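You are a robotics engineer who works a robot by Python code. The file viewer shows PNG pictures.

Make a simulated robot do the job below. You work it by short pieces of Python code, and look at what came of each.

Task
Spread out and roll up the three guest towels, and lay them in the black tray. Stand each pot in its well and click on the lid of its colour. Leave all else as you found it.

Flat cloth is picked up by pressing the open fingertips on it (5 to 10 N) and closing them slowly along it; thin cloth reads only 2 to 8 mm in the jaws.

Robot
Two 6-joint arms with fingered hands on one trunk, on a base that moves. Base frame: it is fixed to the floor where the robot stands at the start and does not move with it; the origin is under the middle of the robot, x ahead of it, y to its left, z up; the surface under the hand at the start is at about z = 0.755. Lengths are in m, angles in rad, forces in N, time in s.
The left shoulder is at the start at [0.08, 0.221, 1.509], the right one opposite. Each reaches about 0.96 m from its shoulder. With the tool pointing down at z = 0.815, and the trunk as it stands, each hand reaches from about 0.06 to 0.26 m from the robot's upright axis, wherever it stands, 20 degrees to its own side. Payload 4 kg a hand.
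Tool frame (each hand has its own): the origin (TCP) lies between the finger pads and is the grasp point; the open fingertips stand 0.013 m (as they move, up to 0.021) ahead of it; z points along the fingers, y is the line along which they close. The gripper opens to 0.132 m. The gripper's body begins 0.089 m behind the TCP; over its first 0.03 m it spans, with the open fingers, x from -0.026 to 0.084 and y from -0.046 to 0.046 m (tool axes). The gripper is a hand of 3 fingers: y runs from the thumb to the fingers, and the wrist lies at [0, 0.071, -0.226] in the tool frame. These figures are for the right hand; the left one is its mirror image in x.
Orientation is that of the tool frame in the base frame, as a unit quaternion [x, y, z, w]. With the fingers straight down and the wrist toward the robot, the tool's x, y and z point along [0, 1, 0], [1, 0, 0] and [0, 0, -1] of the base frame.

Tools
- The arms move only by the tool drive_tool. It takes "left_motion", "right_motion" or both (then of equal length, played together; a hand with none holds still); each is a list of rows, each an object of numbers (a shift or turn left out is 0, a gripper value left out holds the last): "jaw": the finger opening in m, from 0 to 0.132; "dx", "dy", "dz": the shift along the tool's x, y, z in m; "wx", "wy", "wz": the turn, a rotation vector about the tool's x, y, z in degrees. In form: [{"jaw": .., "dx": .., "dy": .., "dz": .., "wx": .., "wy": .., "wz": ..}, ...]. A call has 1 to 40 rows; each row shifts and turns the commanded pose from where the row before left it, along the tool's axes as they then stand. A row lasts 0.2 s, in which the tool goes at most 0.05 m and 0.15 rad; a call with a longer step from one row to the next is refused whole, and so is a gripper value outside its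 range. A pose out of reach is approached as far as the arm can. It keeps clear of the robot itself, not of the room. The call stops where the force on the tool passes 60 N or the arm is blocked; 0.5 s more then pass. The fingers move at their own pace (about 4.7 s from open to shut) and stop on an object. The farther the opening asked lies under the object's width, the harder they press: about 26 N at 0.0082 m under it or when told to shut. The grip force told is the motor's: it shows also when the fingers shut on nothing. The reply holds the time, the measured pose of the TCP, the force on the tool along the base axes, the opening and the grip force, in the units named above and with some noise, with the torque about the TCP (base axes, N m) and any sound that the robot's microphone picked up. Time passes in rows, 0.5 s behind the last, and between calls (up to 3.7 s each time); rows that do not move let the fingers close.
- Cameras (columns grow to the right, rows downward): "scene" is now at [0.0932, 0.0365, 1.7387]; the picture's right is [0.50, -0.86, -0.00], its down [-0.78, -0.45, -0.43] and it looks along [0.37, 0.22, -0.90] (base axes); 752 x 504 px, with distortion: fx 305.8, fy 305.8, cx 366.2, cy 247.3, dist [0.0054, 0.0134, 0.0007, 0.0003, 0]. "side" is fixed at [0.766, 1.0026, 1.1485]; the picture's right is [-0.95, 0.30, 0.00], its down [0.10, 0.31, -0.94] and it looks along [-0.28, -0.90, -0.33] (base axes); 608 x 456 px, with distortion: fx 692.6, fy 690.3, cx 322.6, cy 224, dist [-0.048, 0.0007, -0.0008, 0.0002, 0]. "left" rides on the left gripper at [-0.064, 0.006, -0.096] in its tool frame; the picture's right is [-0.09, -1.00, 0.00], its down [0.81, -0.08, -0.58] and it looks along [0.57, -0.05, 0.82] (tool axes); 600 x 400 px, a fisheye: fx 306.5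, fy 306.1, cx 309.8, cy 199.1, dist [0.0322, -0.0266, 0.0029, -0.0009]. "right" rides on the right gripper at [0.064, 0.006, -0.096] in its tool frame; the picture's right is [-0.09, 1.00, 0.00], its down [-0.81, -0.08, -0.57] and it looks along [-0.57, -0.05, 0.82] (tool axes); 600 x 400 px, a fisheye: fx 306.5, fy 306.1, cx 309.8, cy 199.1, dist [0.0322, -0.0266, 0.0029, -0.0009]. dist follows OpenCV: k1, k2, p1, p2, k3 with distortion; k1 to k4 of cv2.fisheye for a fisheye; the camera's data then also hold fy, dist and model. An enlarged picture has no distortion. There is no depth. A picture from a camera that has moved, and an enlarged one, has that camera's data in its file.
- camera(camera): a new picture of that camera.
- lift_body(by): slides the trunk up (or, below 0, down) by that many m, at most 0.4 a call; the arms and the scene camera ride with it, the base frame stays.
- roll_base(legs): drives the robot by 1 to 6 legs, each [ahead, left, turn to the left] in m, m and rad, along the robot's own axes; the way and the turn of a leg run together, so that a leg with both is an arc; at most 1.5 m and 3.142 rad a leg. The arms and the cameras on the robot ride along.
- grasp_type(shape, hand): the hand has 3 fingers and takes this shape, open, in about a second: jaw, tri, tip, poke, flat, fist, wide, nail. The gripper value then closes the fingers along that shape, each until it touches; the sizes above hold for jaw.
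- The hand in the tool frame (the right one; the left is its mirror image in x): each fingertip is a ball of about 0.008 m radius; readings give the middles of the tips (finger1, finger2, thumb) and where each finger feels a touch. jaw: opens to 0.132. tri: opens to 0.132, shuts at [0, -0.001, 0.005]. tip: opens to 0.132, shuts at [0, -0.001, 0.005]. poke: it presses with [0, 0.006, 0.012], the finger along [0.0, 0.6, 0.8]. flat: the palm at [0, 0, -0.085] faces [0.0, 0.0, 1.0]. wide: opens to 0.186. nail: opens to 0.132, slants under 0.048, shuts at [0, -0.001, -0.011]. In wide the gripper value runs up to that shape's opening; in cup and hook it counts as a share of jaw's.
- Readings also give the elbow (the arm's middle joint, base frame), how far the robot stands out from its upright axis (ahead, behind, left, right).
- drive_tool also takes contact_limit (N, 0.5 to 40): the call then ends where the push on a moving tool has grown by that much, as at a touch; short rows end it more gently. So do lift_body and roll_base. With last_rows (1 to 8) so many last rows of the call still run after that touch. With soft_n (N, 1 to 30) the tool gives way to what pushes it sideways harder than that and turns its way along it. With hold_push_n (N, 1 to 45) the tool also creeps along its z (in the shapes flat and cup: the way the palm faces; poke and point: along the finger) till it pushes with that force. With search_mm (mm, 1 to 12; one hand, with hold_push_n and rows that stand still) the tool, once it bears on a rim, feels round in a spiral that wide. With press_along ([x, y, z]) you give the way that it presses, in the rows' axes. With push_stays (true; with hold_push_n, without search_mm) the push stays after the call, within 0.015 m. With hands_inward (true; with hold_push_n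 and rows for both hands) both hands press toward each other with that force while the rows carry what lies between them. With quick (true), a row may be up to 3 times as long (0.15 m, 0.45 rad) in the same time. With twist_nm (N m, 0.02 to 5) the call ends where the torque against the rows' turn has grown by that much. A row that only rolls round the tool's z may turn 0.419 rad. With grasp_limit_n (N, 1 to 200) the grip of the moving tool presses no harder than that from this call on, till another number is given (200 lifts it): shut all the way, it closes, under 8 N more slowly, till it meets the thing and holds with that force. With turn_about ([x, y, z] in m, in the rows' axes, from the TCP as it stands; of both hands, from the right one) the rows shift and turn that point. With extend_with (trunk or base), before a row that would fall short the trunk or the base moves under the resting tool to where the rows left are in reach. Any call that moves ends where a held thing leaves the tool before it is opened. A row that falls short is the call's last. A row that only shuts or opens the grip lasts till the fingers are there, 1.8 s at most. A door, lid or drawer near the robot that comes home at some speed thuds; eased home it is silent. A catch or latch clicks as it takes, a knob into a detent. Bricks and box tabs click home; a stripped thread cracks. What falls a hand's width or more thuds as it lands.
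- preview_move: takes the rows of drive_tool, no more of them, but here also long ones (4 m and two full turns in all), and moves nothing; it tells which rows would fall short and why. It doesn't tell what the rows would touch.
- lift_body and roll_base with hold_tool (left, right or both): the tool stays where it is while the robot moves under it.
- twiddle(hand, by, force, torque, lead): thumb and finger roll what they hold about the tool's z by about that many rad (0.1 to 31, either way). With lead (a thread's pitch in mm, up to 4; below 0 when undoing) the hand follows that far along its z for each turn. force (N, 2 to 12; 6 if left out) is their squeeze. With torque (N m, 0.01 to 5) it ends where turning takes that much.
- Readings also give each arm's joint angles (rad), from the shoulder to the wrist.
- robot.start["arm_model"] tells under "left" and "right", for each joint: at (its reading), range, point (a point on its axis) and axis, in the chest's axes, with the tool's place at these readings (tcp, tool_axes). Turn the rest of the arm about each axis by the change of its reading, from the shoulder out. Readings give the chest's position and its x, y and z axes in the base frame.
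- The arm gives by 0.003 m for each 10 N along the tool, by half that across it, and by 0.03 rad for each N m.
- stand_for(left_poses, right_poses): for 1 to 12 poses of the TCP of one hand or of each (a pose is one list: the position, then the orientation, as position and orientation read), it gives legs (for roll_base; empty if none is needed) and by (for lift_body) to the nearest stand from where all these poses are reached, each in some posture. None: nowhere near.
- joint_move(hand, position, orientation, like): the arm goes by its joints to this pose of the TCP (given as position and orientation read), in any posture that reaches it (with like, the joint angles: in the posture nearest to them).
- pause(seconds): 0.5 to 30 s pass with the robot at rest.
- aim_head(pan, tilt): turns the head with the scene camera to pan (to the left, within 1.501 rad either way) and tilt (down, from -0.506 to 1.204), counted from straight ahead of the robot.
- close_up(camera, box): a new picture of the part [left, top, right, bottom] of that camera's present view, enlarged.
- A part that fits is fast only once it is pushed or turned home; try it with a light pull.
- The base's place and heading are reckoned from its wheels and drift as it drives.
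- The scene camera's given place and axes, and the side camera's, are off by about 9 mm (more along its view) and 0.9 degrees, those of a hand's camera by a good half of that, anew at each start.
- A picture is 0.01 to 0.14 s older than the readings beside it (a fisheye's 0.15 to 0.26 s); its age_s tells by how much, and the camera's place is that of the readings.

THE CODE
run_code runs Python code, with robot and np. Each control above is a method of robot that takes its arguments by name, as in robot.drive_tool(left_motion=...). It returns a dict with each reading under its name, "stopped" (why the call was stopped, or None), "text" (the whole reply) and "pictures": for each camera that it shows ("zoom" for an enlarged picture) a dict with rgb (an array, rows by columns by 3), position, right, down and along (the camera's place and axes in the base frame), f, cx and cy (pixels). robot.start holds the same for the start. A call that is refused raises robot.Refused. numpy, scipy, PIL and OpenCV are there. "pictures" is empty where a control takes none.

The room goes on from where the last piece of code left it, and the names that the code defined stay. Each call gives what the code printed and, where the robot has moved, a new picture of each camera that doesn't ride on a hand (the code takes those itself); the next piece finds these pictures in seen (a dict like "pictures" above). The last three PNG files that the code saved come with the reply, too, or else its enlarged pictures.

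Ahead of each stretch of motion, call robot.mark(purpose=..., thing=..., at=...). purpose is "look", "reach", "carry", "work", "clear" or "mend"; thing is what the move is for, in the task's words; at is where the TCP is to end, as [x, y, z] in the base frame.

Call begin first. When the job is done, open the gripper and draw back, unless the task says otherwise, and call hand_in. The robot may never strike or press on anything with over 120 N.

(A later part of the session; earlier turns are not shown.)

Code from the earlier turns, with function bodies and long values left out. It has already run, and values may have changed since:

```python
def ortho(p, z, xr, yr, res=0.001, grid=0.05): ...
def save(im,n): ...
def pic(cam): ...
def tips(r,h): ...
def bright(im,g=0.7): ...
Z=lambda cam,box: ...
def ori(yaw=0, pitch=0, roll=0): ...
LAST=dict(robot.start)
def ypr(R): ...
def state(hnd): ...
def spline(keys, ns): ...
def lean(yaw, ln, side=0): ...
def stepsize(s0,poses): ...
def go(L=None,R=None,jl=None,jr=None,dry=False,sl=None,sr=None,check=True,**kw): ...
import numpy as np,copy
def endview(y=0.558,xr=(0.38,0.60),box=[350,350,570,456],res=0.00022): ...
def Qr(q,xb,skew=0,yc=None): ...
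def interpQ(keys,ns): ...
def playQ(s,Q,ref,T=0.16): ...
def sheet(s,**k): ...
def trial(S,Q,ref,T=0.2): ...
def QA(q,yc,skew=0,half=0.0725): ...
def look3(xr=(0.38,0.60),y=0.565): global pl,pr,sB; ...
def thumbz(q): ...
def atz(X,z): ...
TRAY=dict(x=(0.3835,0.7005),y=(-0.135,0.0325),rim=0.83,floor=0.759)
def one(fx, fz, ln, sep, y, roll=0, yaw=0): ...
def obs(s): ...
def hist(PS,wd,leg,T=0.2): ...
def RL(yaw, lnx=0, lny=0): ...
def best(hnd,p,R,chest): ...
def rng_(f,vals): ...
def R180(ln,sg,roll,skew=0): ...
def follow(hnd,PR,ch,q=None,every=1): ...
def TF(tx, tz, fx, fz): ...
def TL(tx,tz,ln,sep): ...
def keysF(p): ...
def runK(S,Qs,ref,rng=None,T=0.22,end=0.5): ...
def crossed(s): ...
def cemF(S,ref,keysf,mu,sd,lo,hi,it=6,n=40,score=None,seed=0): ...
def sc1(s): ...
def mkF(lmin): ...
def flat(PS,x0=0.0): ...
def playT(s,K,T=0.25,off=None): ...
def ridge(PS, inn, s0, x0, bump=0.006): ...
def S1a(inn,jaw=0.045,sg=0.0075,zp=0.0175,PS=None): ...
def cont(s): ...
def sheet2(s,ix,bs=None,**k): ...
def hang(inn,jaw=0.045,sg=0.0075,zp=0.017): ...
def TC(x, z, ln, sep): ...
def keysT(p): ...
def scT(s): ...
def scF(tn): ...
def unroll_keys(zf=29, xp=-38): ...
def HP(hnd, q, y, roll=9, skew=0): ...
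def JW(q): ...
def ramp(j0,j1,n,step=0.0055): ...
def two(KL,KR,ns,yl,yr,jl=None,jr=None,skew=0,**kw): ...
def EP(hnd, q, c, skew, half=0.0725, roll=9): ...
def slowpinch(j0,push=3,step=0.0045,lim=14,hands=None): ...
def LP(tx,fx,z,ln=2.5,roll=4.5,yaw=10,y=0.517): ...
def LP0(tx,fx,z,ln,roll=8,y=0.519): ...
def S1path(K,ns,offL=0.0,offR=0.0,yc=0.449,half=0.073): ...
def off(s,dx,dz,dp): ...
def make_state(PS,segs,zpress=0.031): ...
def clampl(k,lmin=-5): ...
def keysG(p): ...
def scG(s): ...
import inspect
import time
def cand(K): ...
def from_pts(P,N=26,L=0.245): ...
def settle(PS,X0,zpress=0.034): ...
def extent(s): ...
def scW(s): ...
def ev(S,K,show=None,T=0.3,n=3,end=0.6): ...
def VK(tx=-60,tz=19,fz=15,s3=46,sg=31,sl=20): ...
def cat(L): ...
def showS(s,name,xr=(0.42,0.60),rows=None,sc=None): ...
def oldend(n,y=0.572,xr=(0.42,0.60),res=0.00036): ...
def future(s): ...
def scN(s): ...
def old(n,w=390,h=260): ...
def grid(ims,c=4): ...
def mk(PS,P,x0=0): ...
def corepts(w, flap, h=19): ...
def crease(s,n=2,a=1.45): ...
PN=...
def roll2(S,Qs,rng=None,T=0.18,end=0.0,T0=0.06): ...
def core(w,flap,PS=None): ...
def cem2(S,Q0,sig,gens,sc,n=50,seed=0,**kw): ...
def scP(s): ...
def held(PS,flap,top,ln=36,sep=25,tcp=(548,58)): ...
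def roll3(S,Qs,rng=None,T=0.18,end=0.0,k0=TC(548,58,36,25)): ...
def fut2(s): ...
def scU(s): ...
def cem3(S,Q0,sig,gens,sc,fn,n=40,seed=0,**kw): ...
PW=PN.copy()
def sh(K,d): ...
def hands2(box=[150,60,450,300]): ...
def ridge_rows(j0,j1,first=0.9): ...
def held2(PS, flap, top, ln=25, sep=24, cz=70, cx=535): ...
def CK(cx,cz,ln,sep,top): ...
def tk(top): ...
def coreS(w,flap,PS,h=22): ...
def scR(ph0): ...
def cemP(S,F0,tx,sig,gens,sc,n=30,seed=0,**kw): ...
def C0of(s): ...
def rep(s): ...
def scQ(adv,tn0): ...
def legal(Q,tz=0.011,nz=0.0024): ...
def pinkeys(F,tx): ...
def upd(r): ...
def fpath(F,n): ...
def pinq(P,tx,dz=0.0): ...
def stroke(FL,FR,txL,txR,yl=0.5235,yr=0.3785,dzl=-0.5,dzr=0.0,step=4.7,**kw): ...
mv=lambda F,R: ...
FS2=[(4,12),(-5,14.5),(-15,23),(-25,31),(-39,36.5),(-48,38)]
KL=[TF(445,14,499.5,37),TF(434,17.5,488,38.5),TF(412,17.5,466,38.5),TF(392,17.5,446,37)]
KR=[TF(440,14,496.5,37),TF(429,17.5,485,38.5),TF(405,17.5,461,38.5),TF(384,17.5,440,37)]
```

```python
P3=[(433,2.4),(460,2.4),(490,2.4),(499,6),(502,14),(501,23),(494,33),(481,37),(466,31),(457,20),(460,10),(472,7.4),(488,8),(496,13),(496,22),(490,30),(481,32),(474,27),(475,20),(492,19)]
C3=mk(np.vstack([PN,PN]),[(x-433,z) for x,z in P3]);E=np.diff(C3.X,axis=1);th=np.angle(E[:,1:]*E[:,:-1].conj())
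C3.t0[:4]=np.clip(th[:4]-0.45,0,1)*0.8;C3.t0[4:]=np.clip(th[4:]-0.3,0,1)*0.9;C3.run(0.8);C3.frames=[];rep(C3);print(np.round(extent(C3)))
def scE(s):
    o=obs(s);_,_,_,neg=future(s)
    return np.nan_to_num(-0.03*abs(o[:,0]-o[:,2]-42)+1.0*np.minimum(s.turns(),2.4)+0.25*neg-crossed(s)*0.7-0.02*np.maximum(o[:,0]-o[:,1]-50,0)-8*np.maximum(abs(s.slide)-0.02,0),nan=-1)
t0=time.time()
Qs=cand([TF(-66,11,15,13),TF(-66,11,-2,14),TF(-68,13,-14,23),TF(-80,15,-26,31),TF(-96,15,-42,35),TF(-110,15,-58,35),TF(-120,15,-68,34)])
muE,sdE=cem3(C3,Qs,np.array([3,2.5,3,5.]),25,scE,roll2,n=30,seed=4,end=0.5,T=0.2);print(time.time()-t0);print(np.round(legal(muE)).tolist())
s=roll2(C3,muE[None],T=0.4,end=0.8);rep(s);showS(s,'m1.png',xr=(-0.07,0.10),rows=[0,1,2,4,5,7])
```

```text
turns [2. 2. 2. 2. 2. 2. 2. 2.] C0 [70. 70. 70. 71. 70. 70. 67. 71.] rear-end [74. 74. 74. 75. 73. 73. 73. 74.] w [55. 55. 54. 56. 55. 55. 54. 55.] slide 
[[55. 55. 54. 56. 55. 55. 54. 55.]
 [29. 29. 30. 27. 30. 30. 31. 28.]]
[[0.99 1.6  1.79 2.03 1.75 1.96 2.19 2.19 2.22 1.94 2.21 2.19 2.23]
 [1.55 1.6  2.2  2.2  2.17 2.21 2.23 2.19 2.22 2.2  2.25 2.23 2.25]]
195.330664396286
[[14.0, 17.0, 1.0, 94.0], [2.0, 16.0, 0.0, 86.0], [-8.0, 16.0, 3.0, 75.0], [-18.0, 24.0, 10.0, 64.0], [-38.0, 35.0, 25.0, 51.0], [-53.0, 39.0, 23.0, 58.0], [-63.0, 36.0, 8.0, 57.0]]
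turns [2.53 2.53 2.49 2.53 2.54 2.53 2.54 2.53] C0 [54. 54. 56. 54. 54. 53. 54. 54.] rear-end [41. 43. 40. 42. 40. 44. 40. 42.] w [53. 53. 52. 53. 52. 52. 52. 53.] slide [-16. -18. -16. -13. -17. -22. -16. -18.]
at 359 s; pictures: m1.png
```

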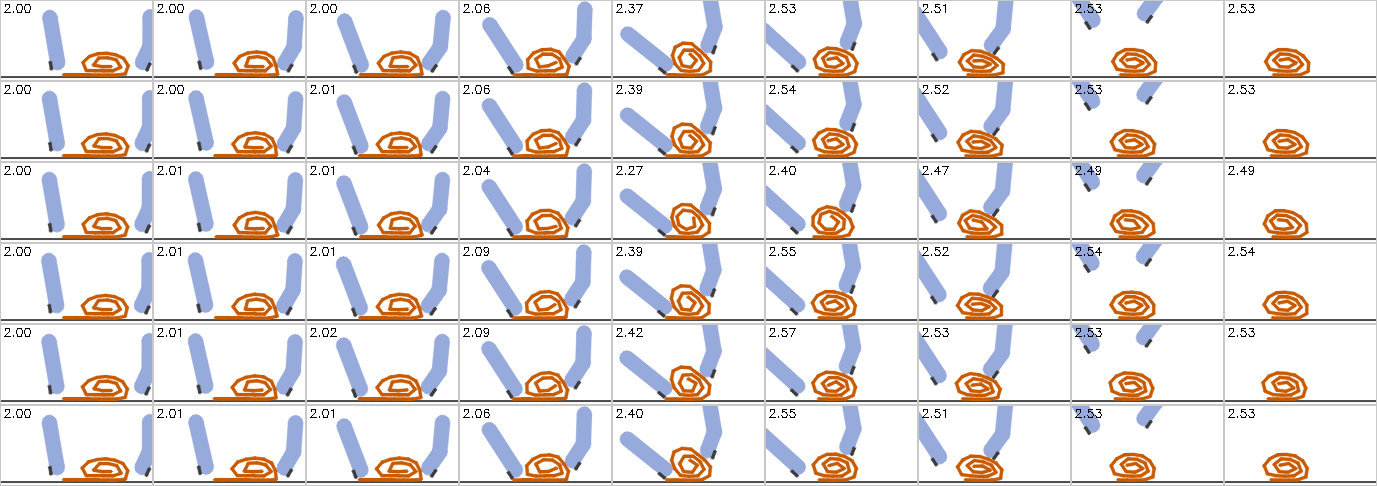

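```python
robot.mark(purpose='work',thing='beige guest towel',at=[0.415,0.451,0.785])
KL=[TF(392,17.5,446,37),TF(402,32,460,54),TF(436,30,508,52),TF(440,20,520,30),TF(440,11.6,520,15)]
KR=[TF(384,17.5,440,37),TF(395,32,454,54),TF(429,30,504,52),TF(433,20,517,30),TF(433,11.8,517,15)]
two(KL,KR,[2,3,2,2],0.5235,0.3785)
KL=[TF(440,11.6,520,15),TF(439,12,505,15),TF(437,13,495,18),TF(431,14.5,485,25),TF(418,15,466,36),TF(399,17,451,38.5),TF(388,24,441,36)]
KR=[TF(433,11.8,517,15),TF(432,12.2,502,15),TF(431,13.2,492,18),TF(426,14.5,482,25),TF(413,15,462,36),TF(394,17,446,38.5),TF(383,24,436,36)]
two(KL,KR,[3,2,2,3,3,2],0.5235,0.3785)
look3((0.37,0.55),0.575)
print({k:v for k,v in LAST.items() if 'touch' in k});print(tips(LAST,'left'),tips(LAST,'right'))
```

```text
t 361.3 stopped None
  left [0.4798 0.5232 0.7738] [ 0.2 -2.4 -9.1] jaw 0.0635 grip 0.0 F [0.5, -0.2, 0.9]
  right [0.4743 0.3787 0.7742] [ 0.1 -2.1  8.9] jaw 0.0673 grip 0.1 F [0.3, 0.4, 1.0]
t 365.0 stopped None
  left [0.4141 0.5239 0.7899] [ -0.3 -13.1  -9.1] jaw 0.0375 grip 0.1 F [0.7, -0.2, 0.0]
  right [0.4089 0.3781 0.7893] [  0. -13.   9.] jaw 0.0366 grip 0.1 F [0.2, 0.5, 0.3]
{}
[[0.4405 0.5114 0.7931]
 [0.4422 0.535  0.7895]
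 [0.388  0.5231 0.7792]] [[0.4359 0.3906 0.7925]
 [0.4366 0.3663 0.7887]
 [0.3823 0.3786 0.7795]]
at 365 s; pictures: scene, side, e1.png, h1.png, o1.png
```

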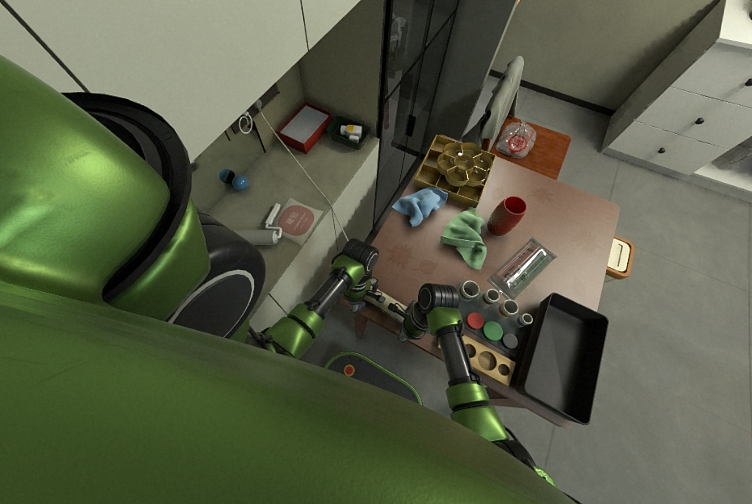

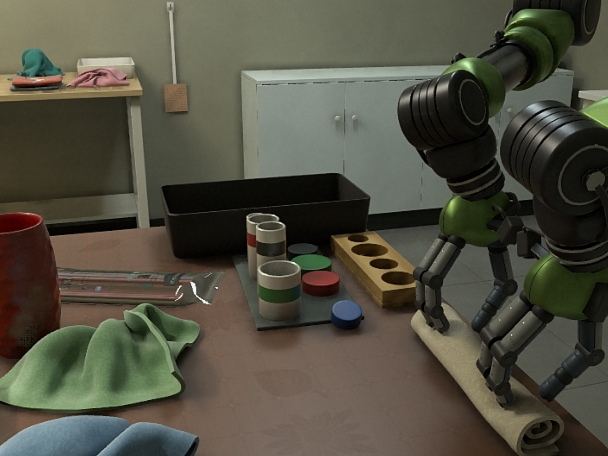

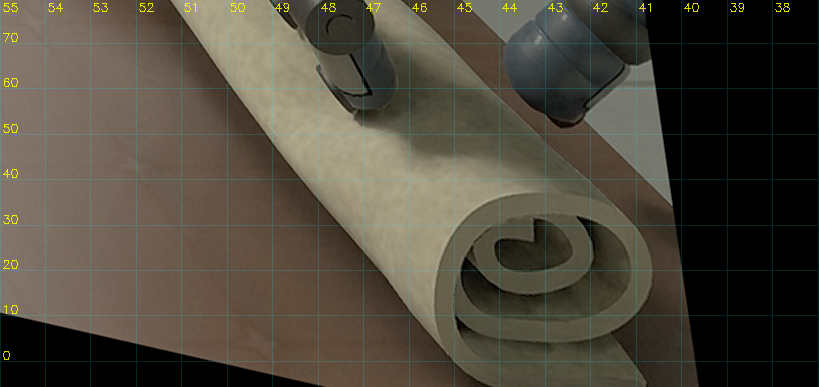

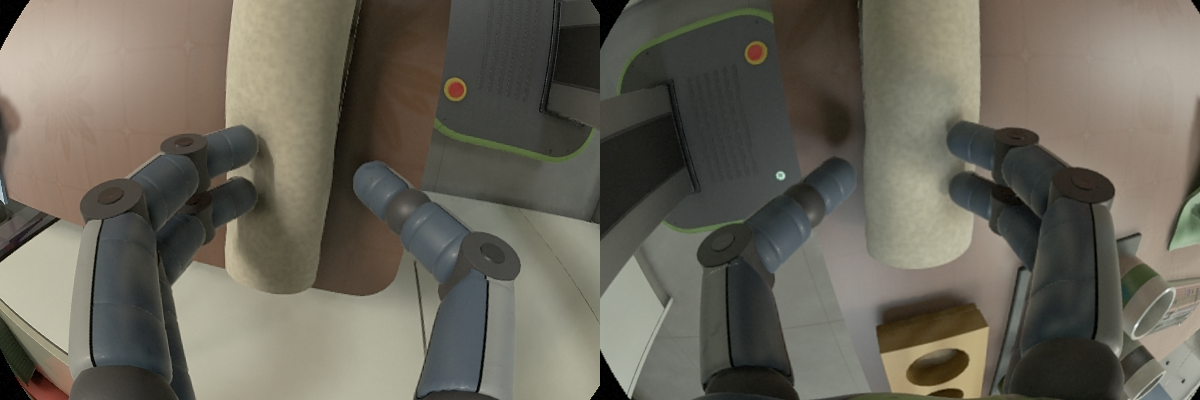

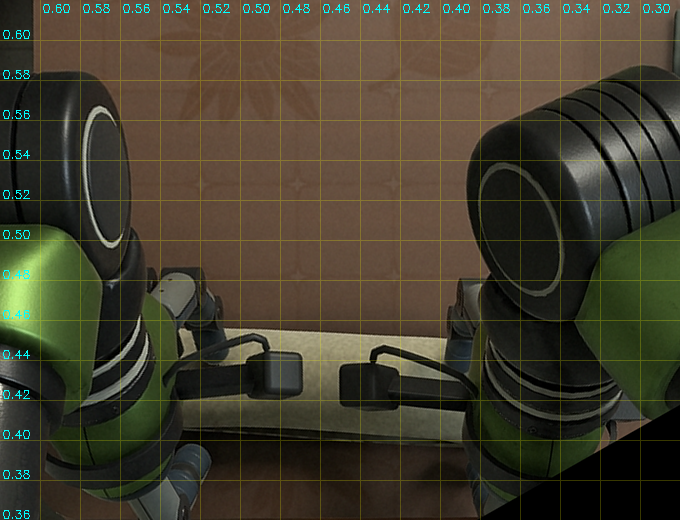

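```python
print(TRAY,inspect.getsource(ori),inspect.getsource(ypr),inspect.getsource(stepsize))
for ln in(0,20,35,45):
    for lny in(0,10):print(ln,lny,np.round(ypr(RL(-90,ln,lny)),1),best('right',np.array([0.542,-0.093,0.788]),RL(-90,ln,lny),LAST['chest position']))
for ln in(0,3,6,10):print('pick',ln,best('right',np.array([0.429,0.456,0.776]),RL(0,0,ln),LAST['chest position']))
sT=Z('scene',[490,285,630,435]);save(np.hstack([bright(ortho(sT,0.830,(0.36,0.72),(-0.16,0.06),0.0005,0.02)),bright(ortho(sT,0.759,(0.36,0.72),(-0.16,0.06),0.0005,0.02))]),'t1.png')
```

```text
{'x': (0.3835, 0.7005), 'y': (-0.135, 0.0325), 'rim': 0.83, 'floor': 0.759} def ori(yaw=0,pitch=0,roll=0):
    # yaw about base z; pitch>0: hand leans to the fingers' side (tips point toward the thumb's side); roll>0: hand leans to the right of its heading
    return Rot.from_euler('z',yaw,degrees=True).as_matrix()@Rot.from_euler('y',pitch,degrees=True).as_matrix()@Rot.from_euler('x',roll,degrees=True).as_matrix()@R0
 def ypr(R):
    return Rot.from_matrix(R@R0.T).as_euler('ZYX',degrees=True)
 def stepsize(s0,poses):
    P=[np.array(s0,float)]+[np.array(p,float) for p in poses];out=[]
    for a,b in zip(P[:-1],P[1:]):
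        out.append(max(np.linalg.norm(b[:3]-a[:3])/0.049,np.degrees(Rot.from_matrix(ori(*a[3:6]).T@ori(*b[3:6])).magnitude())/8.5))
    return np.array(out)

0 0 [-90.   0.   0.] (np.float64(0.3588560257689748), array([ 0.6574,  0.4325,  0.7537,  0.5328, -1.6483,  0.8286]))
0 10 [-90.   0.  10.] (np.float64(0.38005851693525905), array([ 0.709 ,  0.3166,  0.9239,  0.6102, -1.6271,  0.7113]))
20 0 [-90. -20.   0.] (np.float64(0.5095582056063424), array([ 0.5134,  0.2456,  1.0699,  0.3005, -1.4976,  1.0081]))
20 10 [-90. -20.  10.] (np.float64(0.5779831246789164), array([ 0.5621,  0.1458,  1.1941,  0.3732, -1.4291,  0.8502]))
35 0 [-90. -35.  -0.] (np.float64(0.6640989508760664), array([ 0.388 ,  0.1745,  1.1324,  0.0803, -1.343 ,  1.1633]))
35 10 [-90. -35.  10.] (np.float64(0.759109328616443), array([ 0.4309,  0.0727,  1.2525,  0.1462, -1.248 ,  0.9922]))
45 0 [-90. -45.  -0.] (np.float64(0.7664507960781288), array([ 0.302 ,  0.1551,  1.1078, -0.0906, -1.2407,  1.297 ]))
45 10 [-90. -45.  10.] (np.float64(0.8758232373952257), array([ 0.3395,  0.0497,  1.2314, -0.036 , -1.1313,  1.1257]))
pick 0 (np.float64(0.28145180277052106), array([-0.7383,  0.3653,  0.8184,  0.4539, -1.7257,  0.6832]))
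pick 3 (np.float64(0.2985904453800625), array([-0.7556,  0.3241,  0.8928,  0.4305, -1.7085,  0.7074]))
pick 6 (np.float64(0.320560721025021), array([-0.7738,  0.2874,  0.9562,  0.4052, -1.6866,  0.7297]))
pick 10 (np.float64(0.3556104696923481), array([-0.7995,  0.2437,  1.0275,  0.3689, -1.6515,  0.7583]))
at 365 s; pictures: t1.png
```

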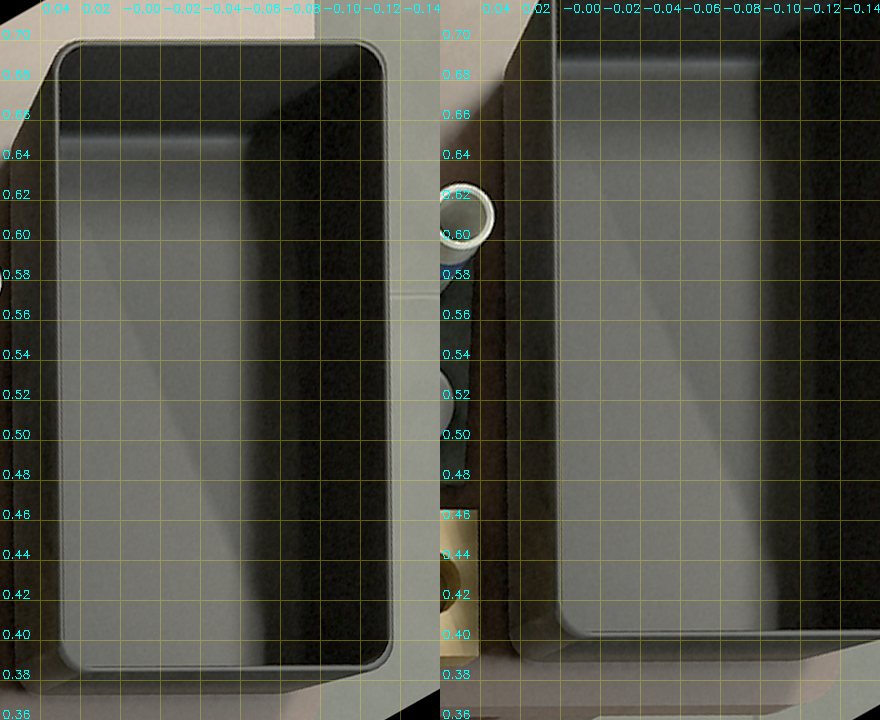

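```python
robot.mark(purpose='reach',thing='beige guest towel',at=[0.429,0.456,0.7755])
L=spline([state('left'),np.r_[0.418,0.535,0.825,lean(0,20,9)],np.r_[0.46,0.60,0.88,lean(0,31,9)],np.r_[0.50,0.62,0.905,lean(0,36,9)]],[2,3,6])
R=spline([state('right'),np.r_[0.413,0.38,0.82,lean(0,11,-8)],np.r_[0.424,0.425,0.83,lean(1,6,-3)],np.r_[0.429,0.456,0.812,lean(2,2,0)],np.r_[0.429,0.456,0.7755,lean(2,1,0)]],[2,3,3,3])
go(L,R,None,ramp(0.037,0.062,11))
save(endview(0.578,(0.37,0.55)),'e1.png');save(bright(pic('right')['rgb']),'h1.png')
sB=Z('scene',[345,235,460,335]);save(ortho(sB,0.78,(0.36,0.52),(0.28,0.62),0.0004,0.02),'o1.png')
```

```text
t 368.0 stopped None
  left [0.4999 0.6209 0.9043] [  6.8 -35.  -11. ] jaw 0.0375 grip 0.1 F [0.5, -1.5, 0.3]
  right [0.4285 0.4567 0.7755] [ 1.8 -0.6 -0. ] jaw 0.0614 grip 0.1 F [0.2, 0.4, 1.0]
at 368 s; pictures: scene, side, e1.png, h1.png, o1.png
```

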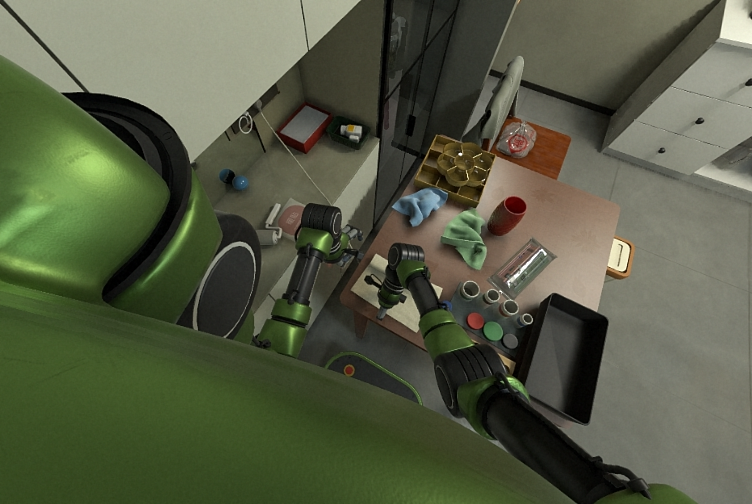

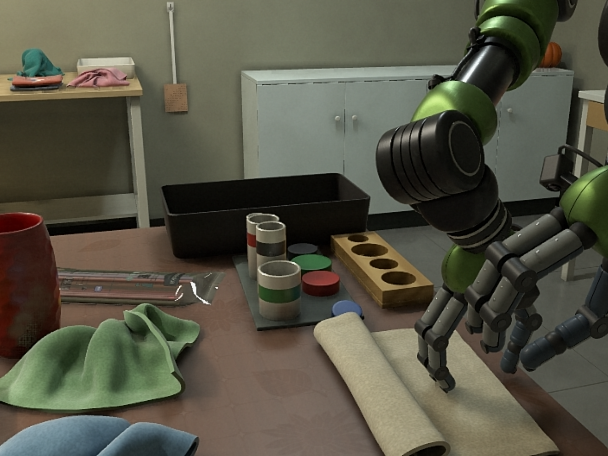

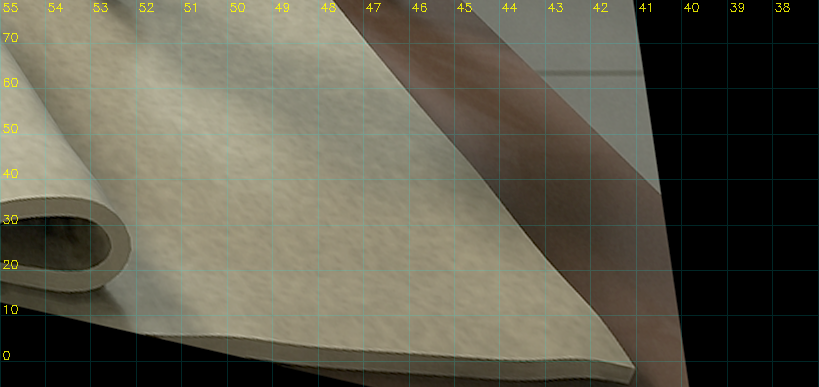

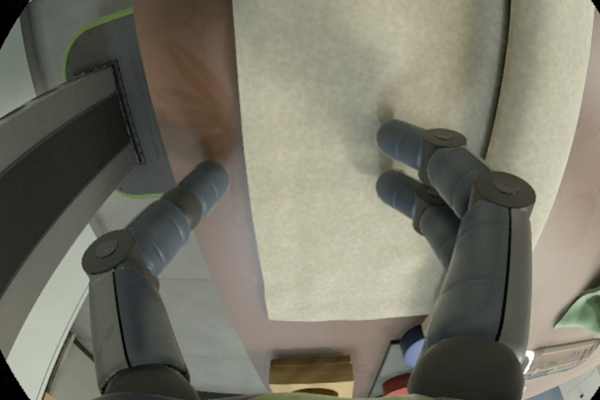

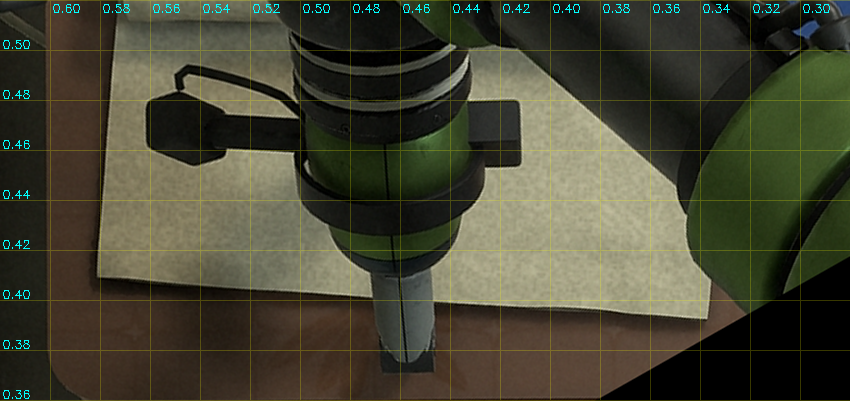

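```python
save(endview(0.566,(0.46,0.62),box=[330,380,500,456]),'e1.png')
pl=pic('left');pr=pic('right')
sB=Z('scene',[345,235,470,335]);save(np.hstack([ortho(sB,0.772,(0.36,0.62),(0.28,0.62),0.0005,0.02),ortho(pr,0.772,(0.36,0.62),(0.28,0.62),0.0005,0.02)]),'o1.png');save(np.hstack([bright(pl['rgb']),bright(Z('side',[280,280,580,456])['rgb'])[:400]]),'h1.png') if False else save(bright(pl['rgb']),'h1.png')
```

```text
at 368 s; pictures: e1.png, o1.png, h1.png
```

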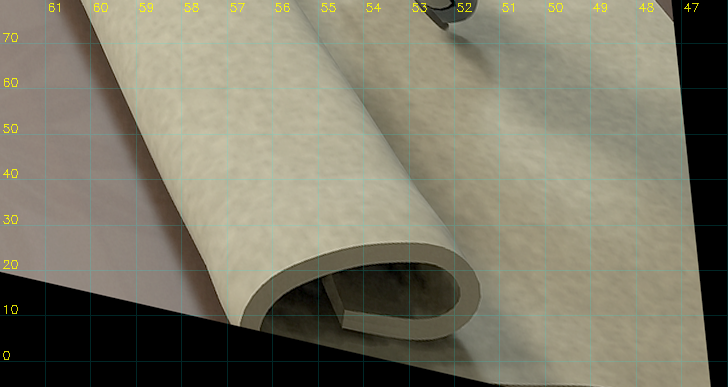

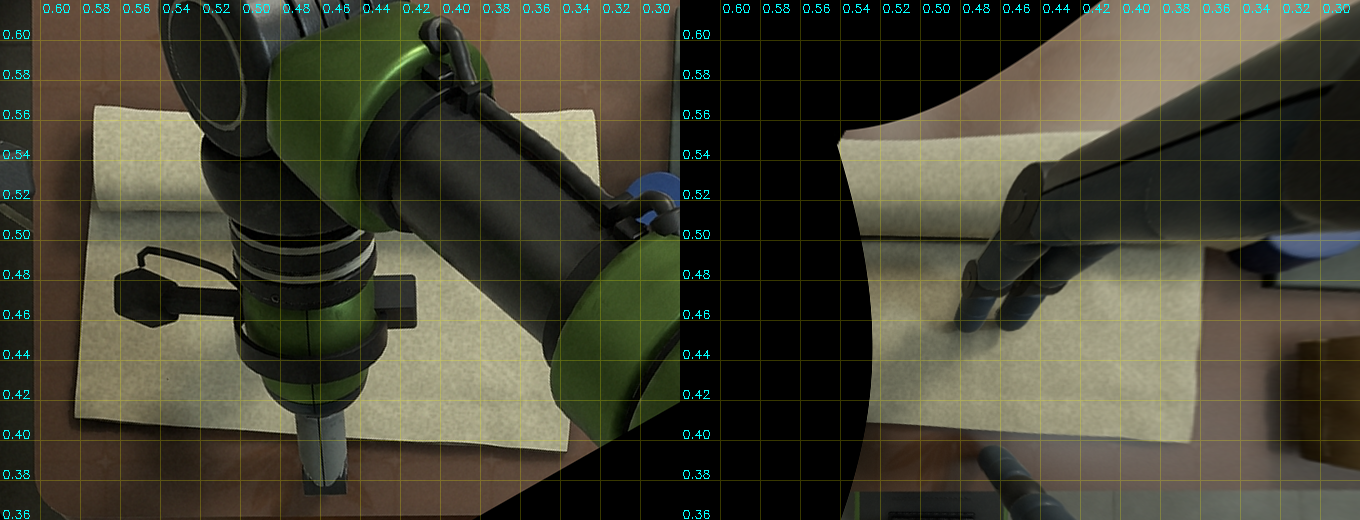

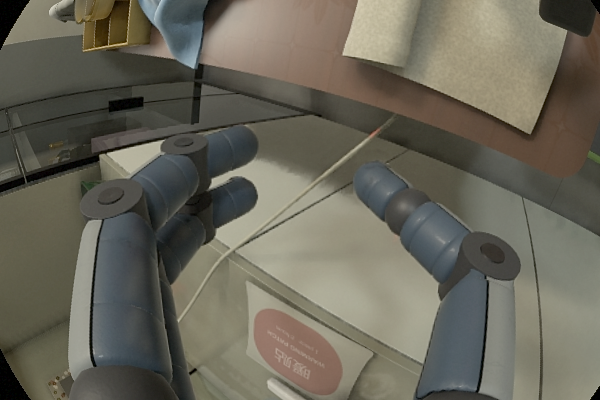

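```python
robot.mark(purpose='mend',thing='beige guest towel',at=[0.52,0.45,0.772])
YL,YR=0.522,0.376
kb=TF(456,44,586,52);kc=TF(456,11.3,586,13)
L=spline([state('left'),np.r_[0.51,0.60,0.87,lean(0,26,9)],np.r_[0.518,0.55,0.83,lean(0,11,9)],HP('left',kb,YL),HP('left',kc,YL)],[4,4,3,3])
R=spline([state('right'),np.r_[0.445,0.445,0.81,lean(1,4,-2)],np.r_[0.50,0.39,0.815,lean(0,5,-8)],HP('right',kb,YR),HP('right',kc,YR)],[3,5,3,3])
go(L,R,ramp(0.0375,0.1135,14),ramp(0.062,0.1135,14))
print({k:v for k,v in LAST.items() if 'touch' in k});hands2([80,40,520,360])
```

```text
t 371.3 stopped None
  left [0.521  0.5212 0.7735] [-0.2 -1.2 -8.9] jaw 0.1153 grip 0.0 F [0.2, -0.7, 4.0]
  right [0.5215 0.376  0.7724] [ 0.3 -0.9  9. ] jaw 0.1159 grip 8.0 F [0.3, 0.8, 2.3]
{}
at 371 s; pictures: scene, side, h1.png
```

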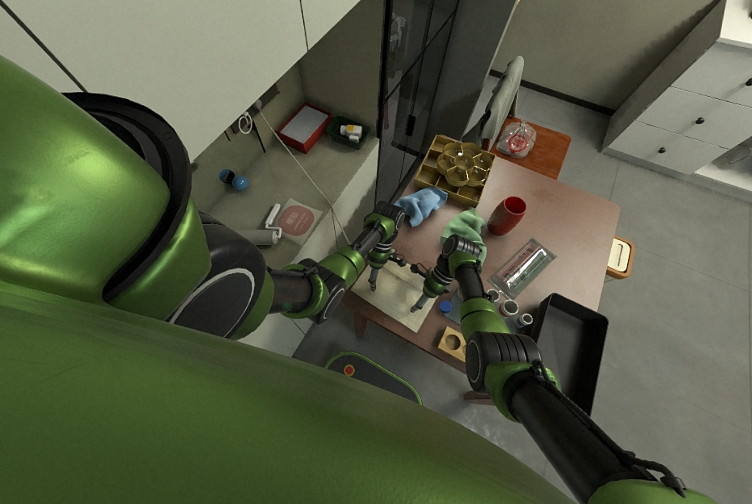

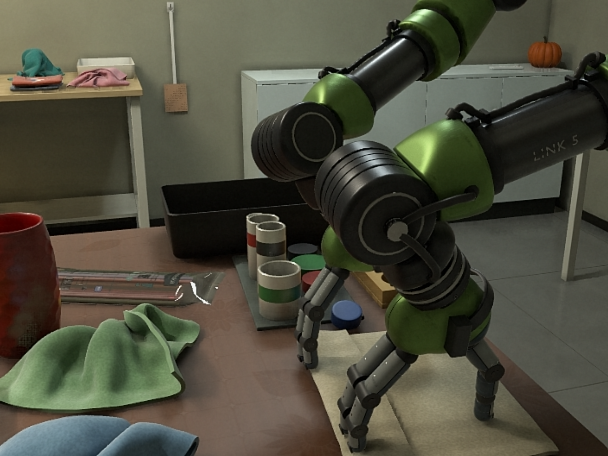

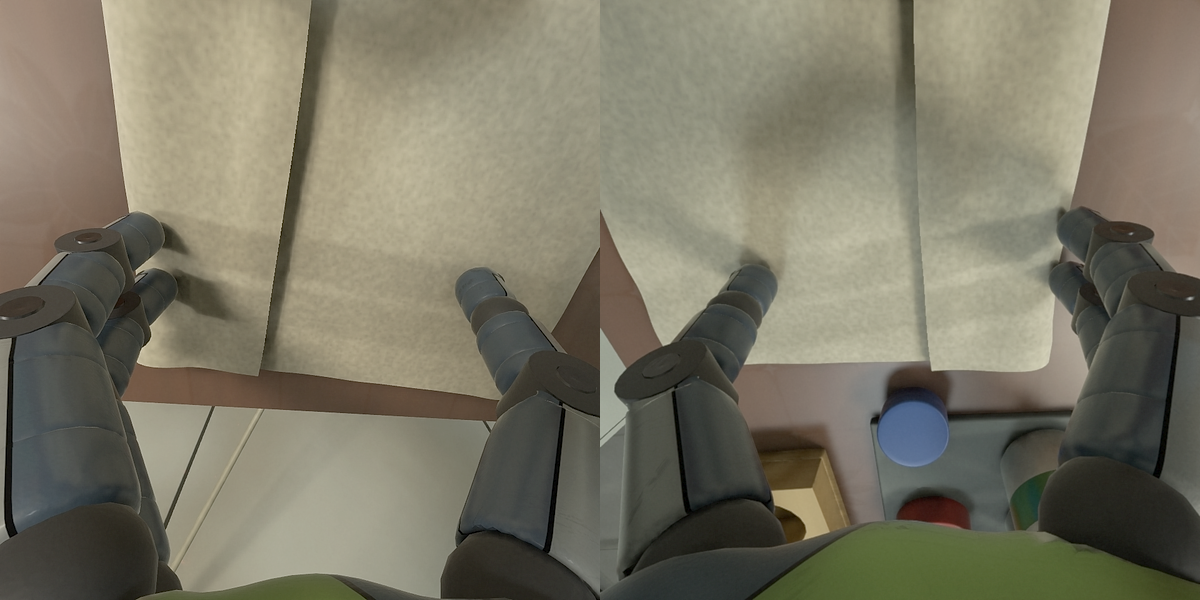

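```python
save(endview(0.570,(0.48,0.64),box=[310,370,480,456]),'e1.png')
pl=pic('left');pr=pic('right')
sB=Z('scene',[345,225,470,335]);save(ortho(sB,0.765,(0.38,0.64),(0.28,0.62),0.0004,0.02),'o1.png')
save(np.hstack([ortho(pl,0.765,(0.46,0.62),(0.44,0.60),0.0003,0.02),ortho(pr,0.765,(0.46,0.62),(0.30,0.46),0.0003,0.02)]),'h1.png');print(tips(LAST,'left'),tips(LAST,'right'))
```

```text
[[0.586  0.508  0.7714]
 [0.5853 0.532  0.7671]
 [0.4556 0.5217 0.7683]] [[0.5862 0.3892 0.7693]
 [0.5871 0.3651 0.7657]
 [0.4559 0.3764 0.7663]]
at 371 s; pictures: e1.png, o1.png, h1.png
```

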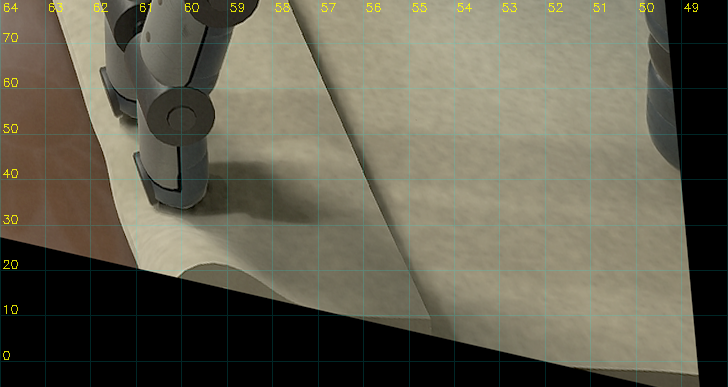

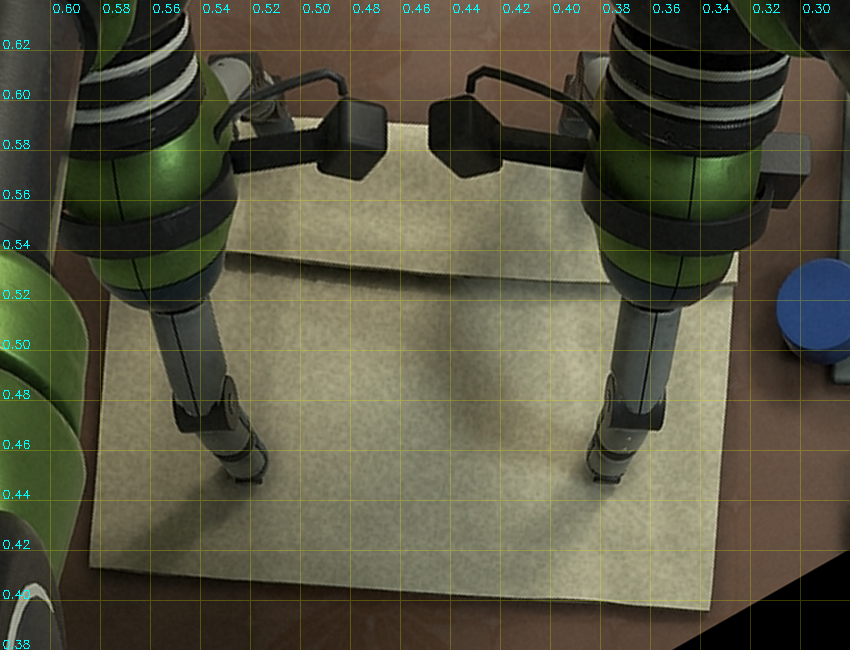

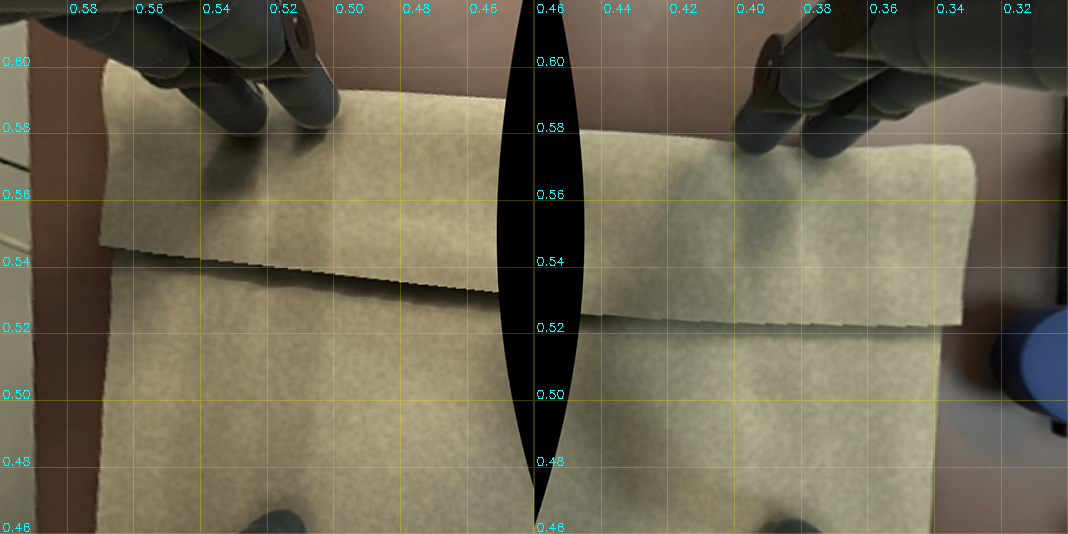

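```python
C4=mk(np.vstack([PN,PW]),[(0,2.4),(60,2.4),(130,2.4),(172,2.4),(180,4.5),(182.5,9),(179,14),(170,14.5),(155,10),(142,7.5),(129,7.3)]);E=np.diff(C4.X,axis=1);th=np.angle(E[:,1:]*E[:,:-1].conj());C4.t0=np.clip(th-0.8,0,1)*0.8;C4.run(0.6);C4.frames=[];rep(C4);print(np.round(C4.X[:,-1]*1e3))
C4.ref=obs(C4)[:,0]
def sq(tx,path,tz=16.5):return [TF(tx,tz+25,12,tz+25)]+[TF(tx,tz,fx,fz) for fx,fz in path]
KA=sq(-49,[(12,15),(-3,15),(-15,17),(-24.5,20)])+[TL(-40,35,12,24),TL(-30,52,15,24)]
s=trial(C4,KA,C4.ref,0.3);showS(s,'m1.png',xr=(0.06,0.22),rows=[0,2,5,7])
t0=time.time()
Qs=cand([TF(-49,16,12,14),TF(-49,16,-3,15),TF(-48,16,-16,18),TF(-48,20,-22,24),TF(-42,20,-12,22),TF(-56,18,-18,26),TF(-76,16,-34,33),TF(-90,15,-54,33),TF(-96,14,-68,29)])
muF,sdF=cem3(C4,Qs,np.array([4,3,4,4.]),30,scQ(125,1.05),roll2,n=36,seed=4,end=0.4,T=0.18);print(time.time()-t0);print(np.round(legal(muF)).tolist())
s=roll2(C4,muF[None],T=0.4,end=0.6);rep(s);showS(s,'m2.png',xr=(0.05,0.21),rows=[0,1,2,5,6,7])
```

```text
turns [0.5 0.5 0.5 0.5 0.5 0.5 0.5 0.5] C0 [200 200 200 200 200 200 200 200] rear-end [188. 188. 188. 189. 188. 188. 188. 188.] w [ 2.2e+01  2.2e+01  2.2e+01 -1.0e+09  2.2e+01  2.2e+01  2.2e+01  1.2e+01] slide 
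[130.+7.j 130.+7.j 130.+7.j 130.+7.j 130.+7.j 130.+7.j 130.+7.j 130.+7.j]
[[-0.72  0.27  0.16  0.87  0.98  1.    1.02  1.06  1.08  1.02]
 [ 0.15  0.67  0.92  0.87  0.98  1.04  1.03  1.06  1.08  1.07]]
198.52553033828735
[[7.0, 18.0, 1.0, 76.0], [0.0, 17.0, 1.0, 53.0], [2.0, 19.0, 4.0, 29.0], [3.0, 28.0, 11.0, 23.0], [-7.0, 29.0, 6.0, 23.0], [-25.0, 26.0, 12.0, 37.0], [-39.0, 32.0, 18.0, 53.0], [-52.0, 32.0, 27.0, 36.0], [-69.0, 30.0, 23.0, 33.0]]
turns [1.   1.01 1.   1.   1.   1.01 1.   0.51] C0 [ 90.  86.  96.  87.  94.  86. 100. 200.] rear-end [167. 167. 160. 168. 164. 165. 158. 197.] w [44. 35. 39. 36. 43. 41. 41. 27.] slide [-22. -25. -11. -24. -15. -18.  -2.   1.]
at 371 s; pictures: m1.png, m2.png
```

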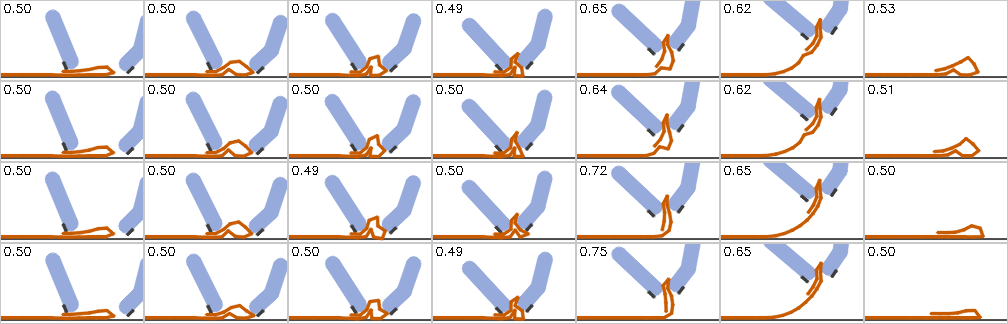

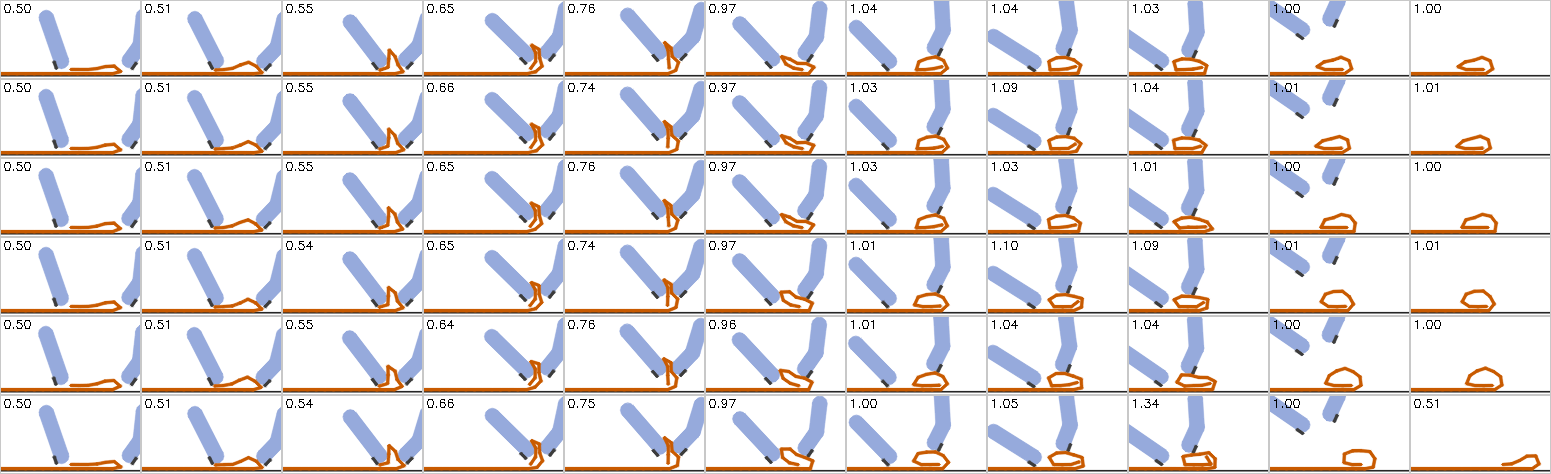

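```python
robot.mark(purpose='mend',thing='beige guest towel',at=[0.522,0.45,0.785])
KL=[TF(456,11.3,586,13),TF(408,11.3,538,13.5),TF(414,22,541,26),TF(450,26,556,28),TF(490,25,557,26)]
KR=[TF(456,11.3,586,13),TF(420,11.3,550,13),TF(426,22,553,24),TF(455,26,557,28),TF(489,25,556,26)]
two(KL,KR,[4,2,4,8],YL,YR)
def orthoH(z,xr,res=0.0003):
    pl=pic('left');pr=pic('right');save(np.hstack([bright(ortho(pl,z,xr,(0.46,0.60),res,0.01)),bright(ortho(pr,z,xr,(0.30,0.44),res,0.01))]),'h1.png')
orthoH(0.765,(0.45,0.58),0.00022);save(endview(0.572,(0.44,0.60)),'e1.png')
sB=Z('scene',[345,225,470,335]);save(ortho(sB,0.765,(0.36,0.60),(0.28,0.62),0.0004,0.02),'o1.png');print(tips(LAST,'left'),tips(LAST,'right'))
```

```text
t 376.1 stopped None
  left [0.5238 0.5224 0.7839] [ 0.1 -0.8 -9.1] jaw 0.0508 grip 0.1 F [0.2, -0.7, -0.1]
  right [0.5222 0.3756 0.7853] [-0.3 -0.8  8.9] jaw 0.0493 grip 0.1 F [0.1, -0.1, 0.6]
[[0.5569 0.5098 0.7822]
 [0.5568 0.5334 0.7774]
 [0.4899 0.5222 0.7795]] [[0.5546 0.3875 0.7832]
 [0.5552 0.3646 0.7782]
 [0.4883 0.3765 0.7811]]
at 376 s; pictures: scene, side, h1.png, e1.png, o1.png
```

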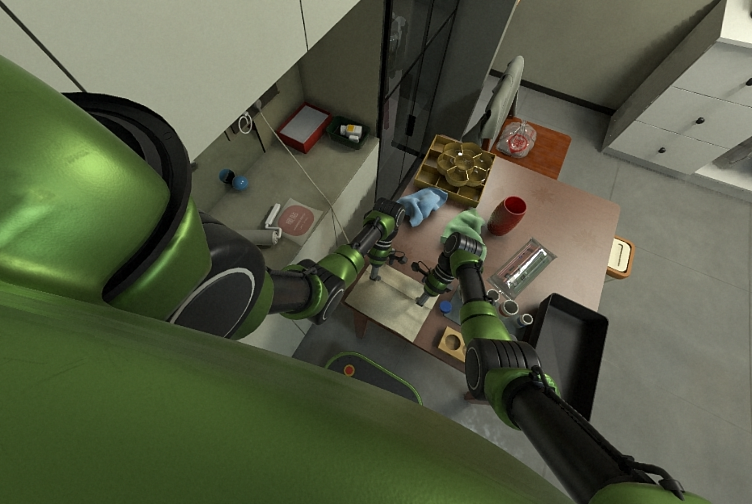

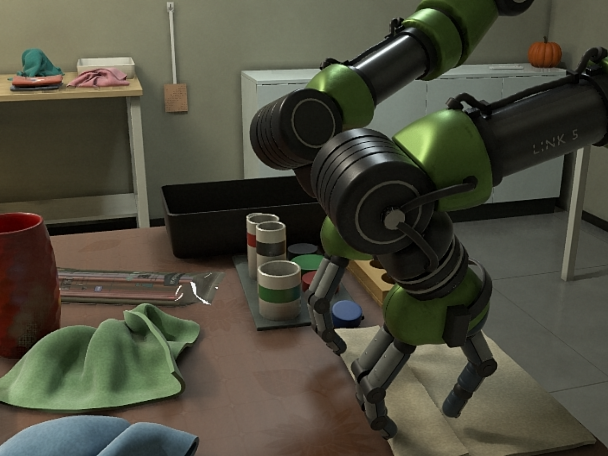

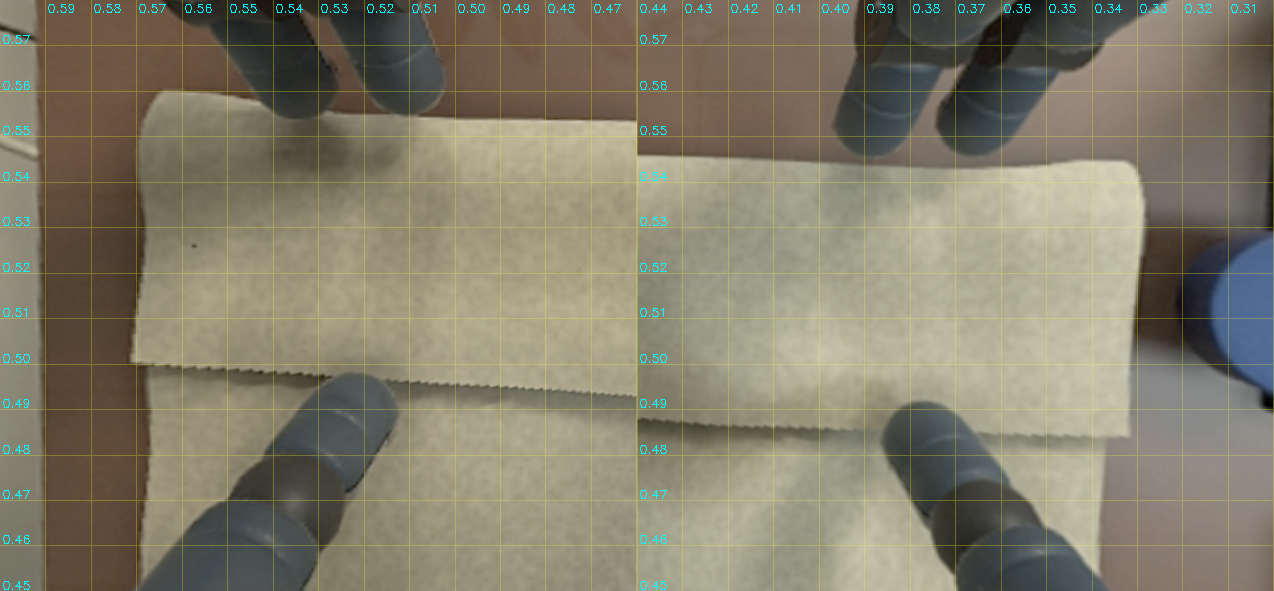

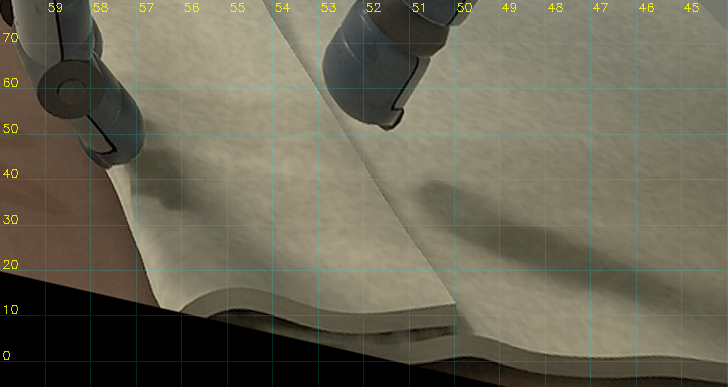

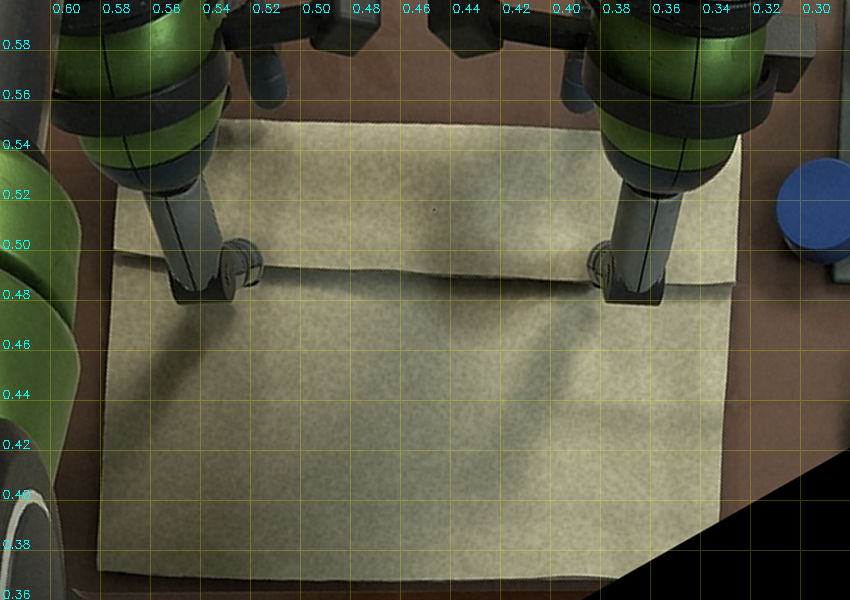

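```python
robot.mark(purpose='work',thing='beige guest towel',at=[0.539,0.45,0.777])
KL=[TF(490,25,557,26),TF(494,16.3,560,15.5),TF(510,16.6,556,15.8),TF(522,16.8,553,16.5)]
KR=[TF(489,25,556,26),TF(486,16.2,552,15),TF(502,16.4,548,15.5),TF(514,16.6,545,16.2)]
two(KL,KR,[2,4,3],YL,YR,grasp_limit_n=8)
save(endview(0.570,(0.44,0.60)),'e1.png');hands2();print(tips(LAST,'left'),tips(LAST,'right'))
sB=Z('scene',[345,225,470,335]);save(ortho(sB,0.775,(0.44,0.60),(0.28,0.62),0.0004,0.02),'o1.png')
```

```text
t 378.5 stopped None
  left [0.5372 0.5221 0.7766] [ 0.1  0.7 -8.9] jaw 0.0186 grip 8.1 F [0.3, -0.5, -0.7]
  right [0.5299 0.3763 0.777 ] [0.1 1.  9. ] jaw 0.0158 grip 6.8 F [0.1, -0.3, 0.5]
[[0.5502 0.5097 0.7752]
 [0.5503 0.534  0.7715]
 [0.5258 0.522  0.7757]] [[0.5407 0.3894 0.775 ]
 [0.5412 0.3651 0.7717]
 [0.5187 0.3772 0.7755]]
at 379 s; pictures: scene, side, e1.png, h1.png, o1.png
```

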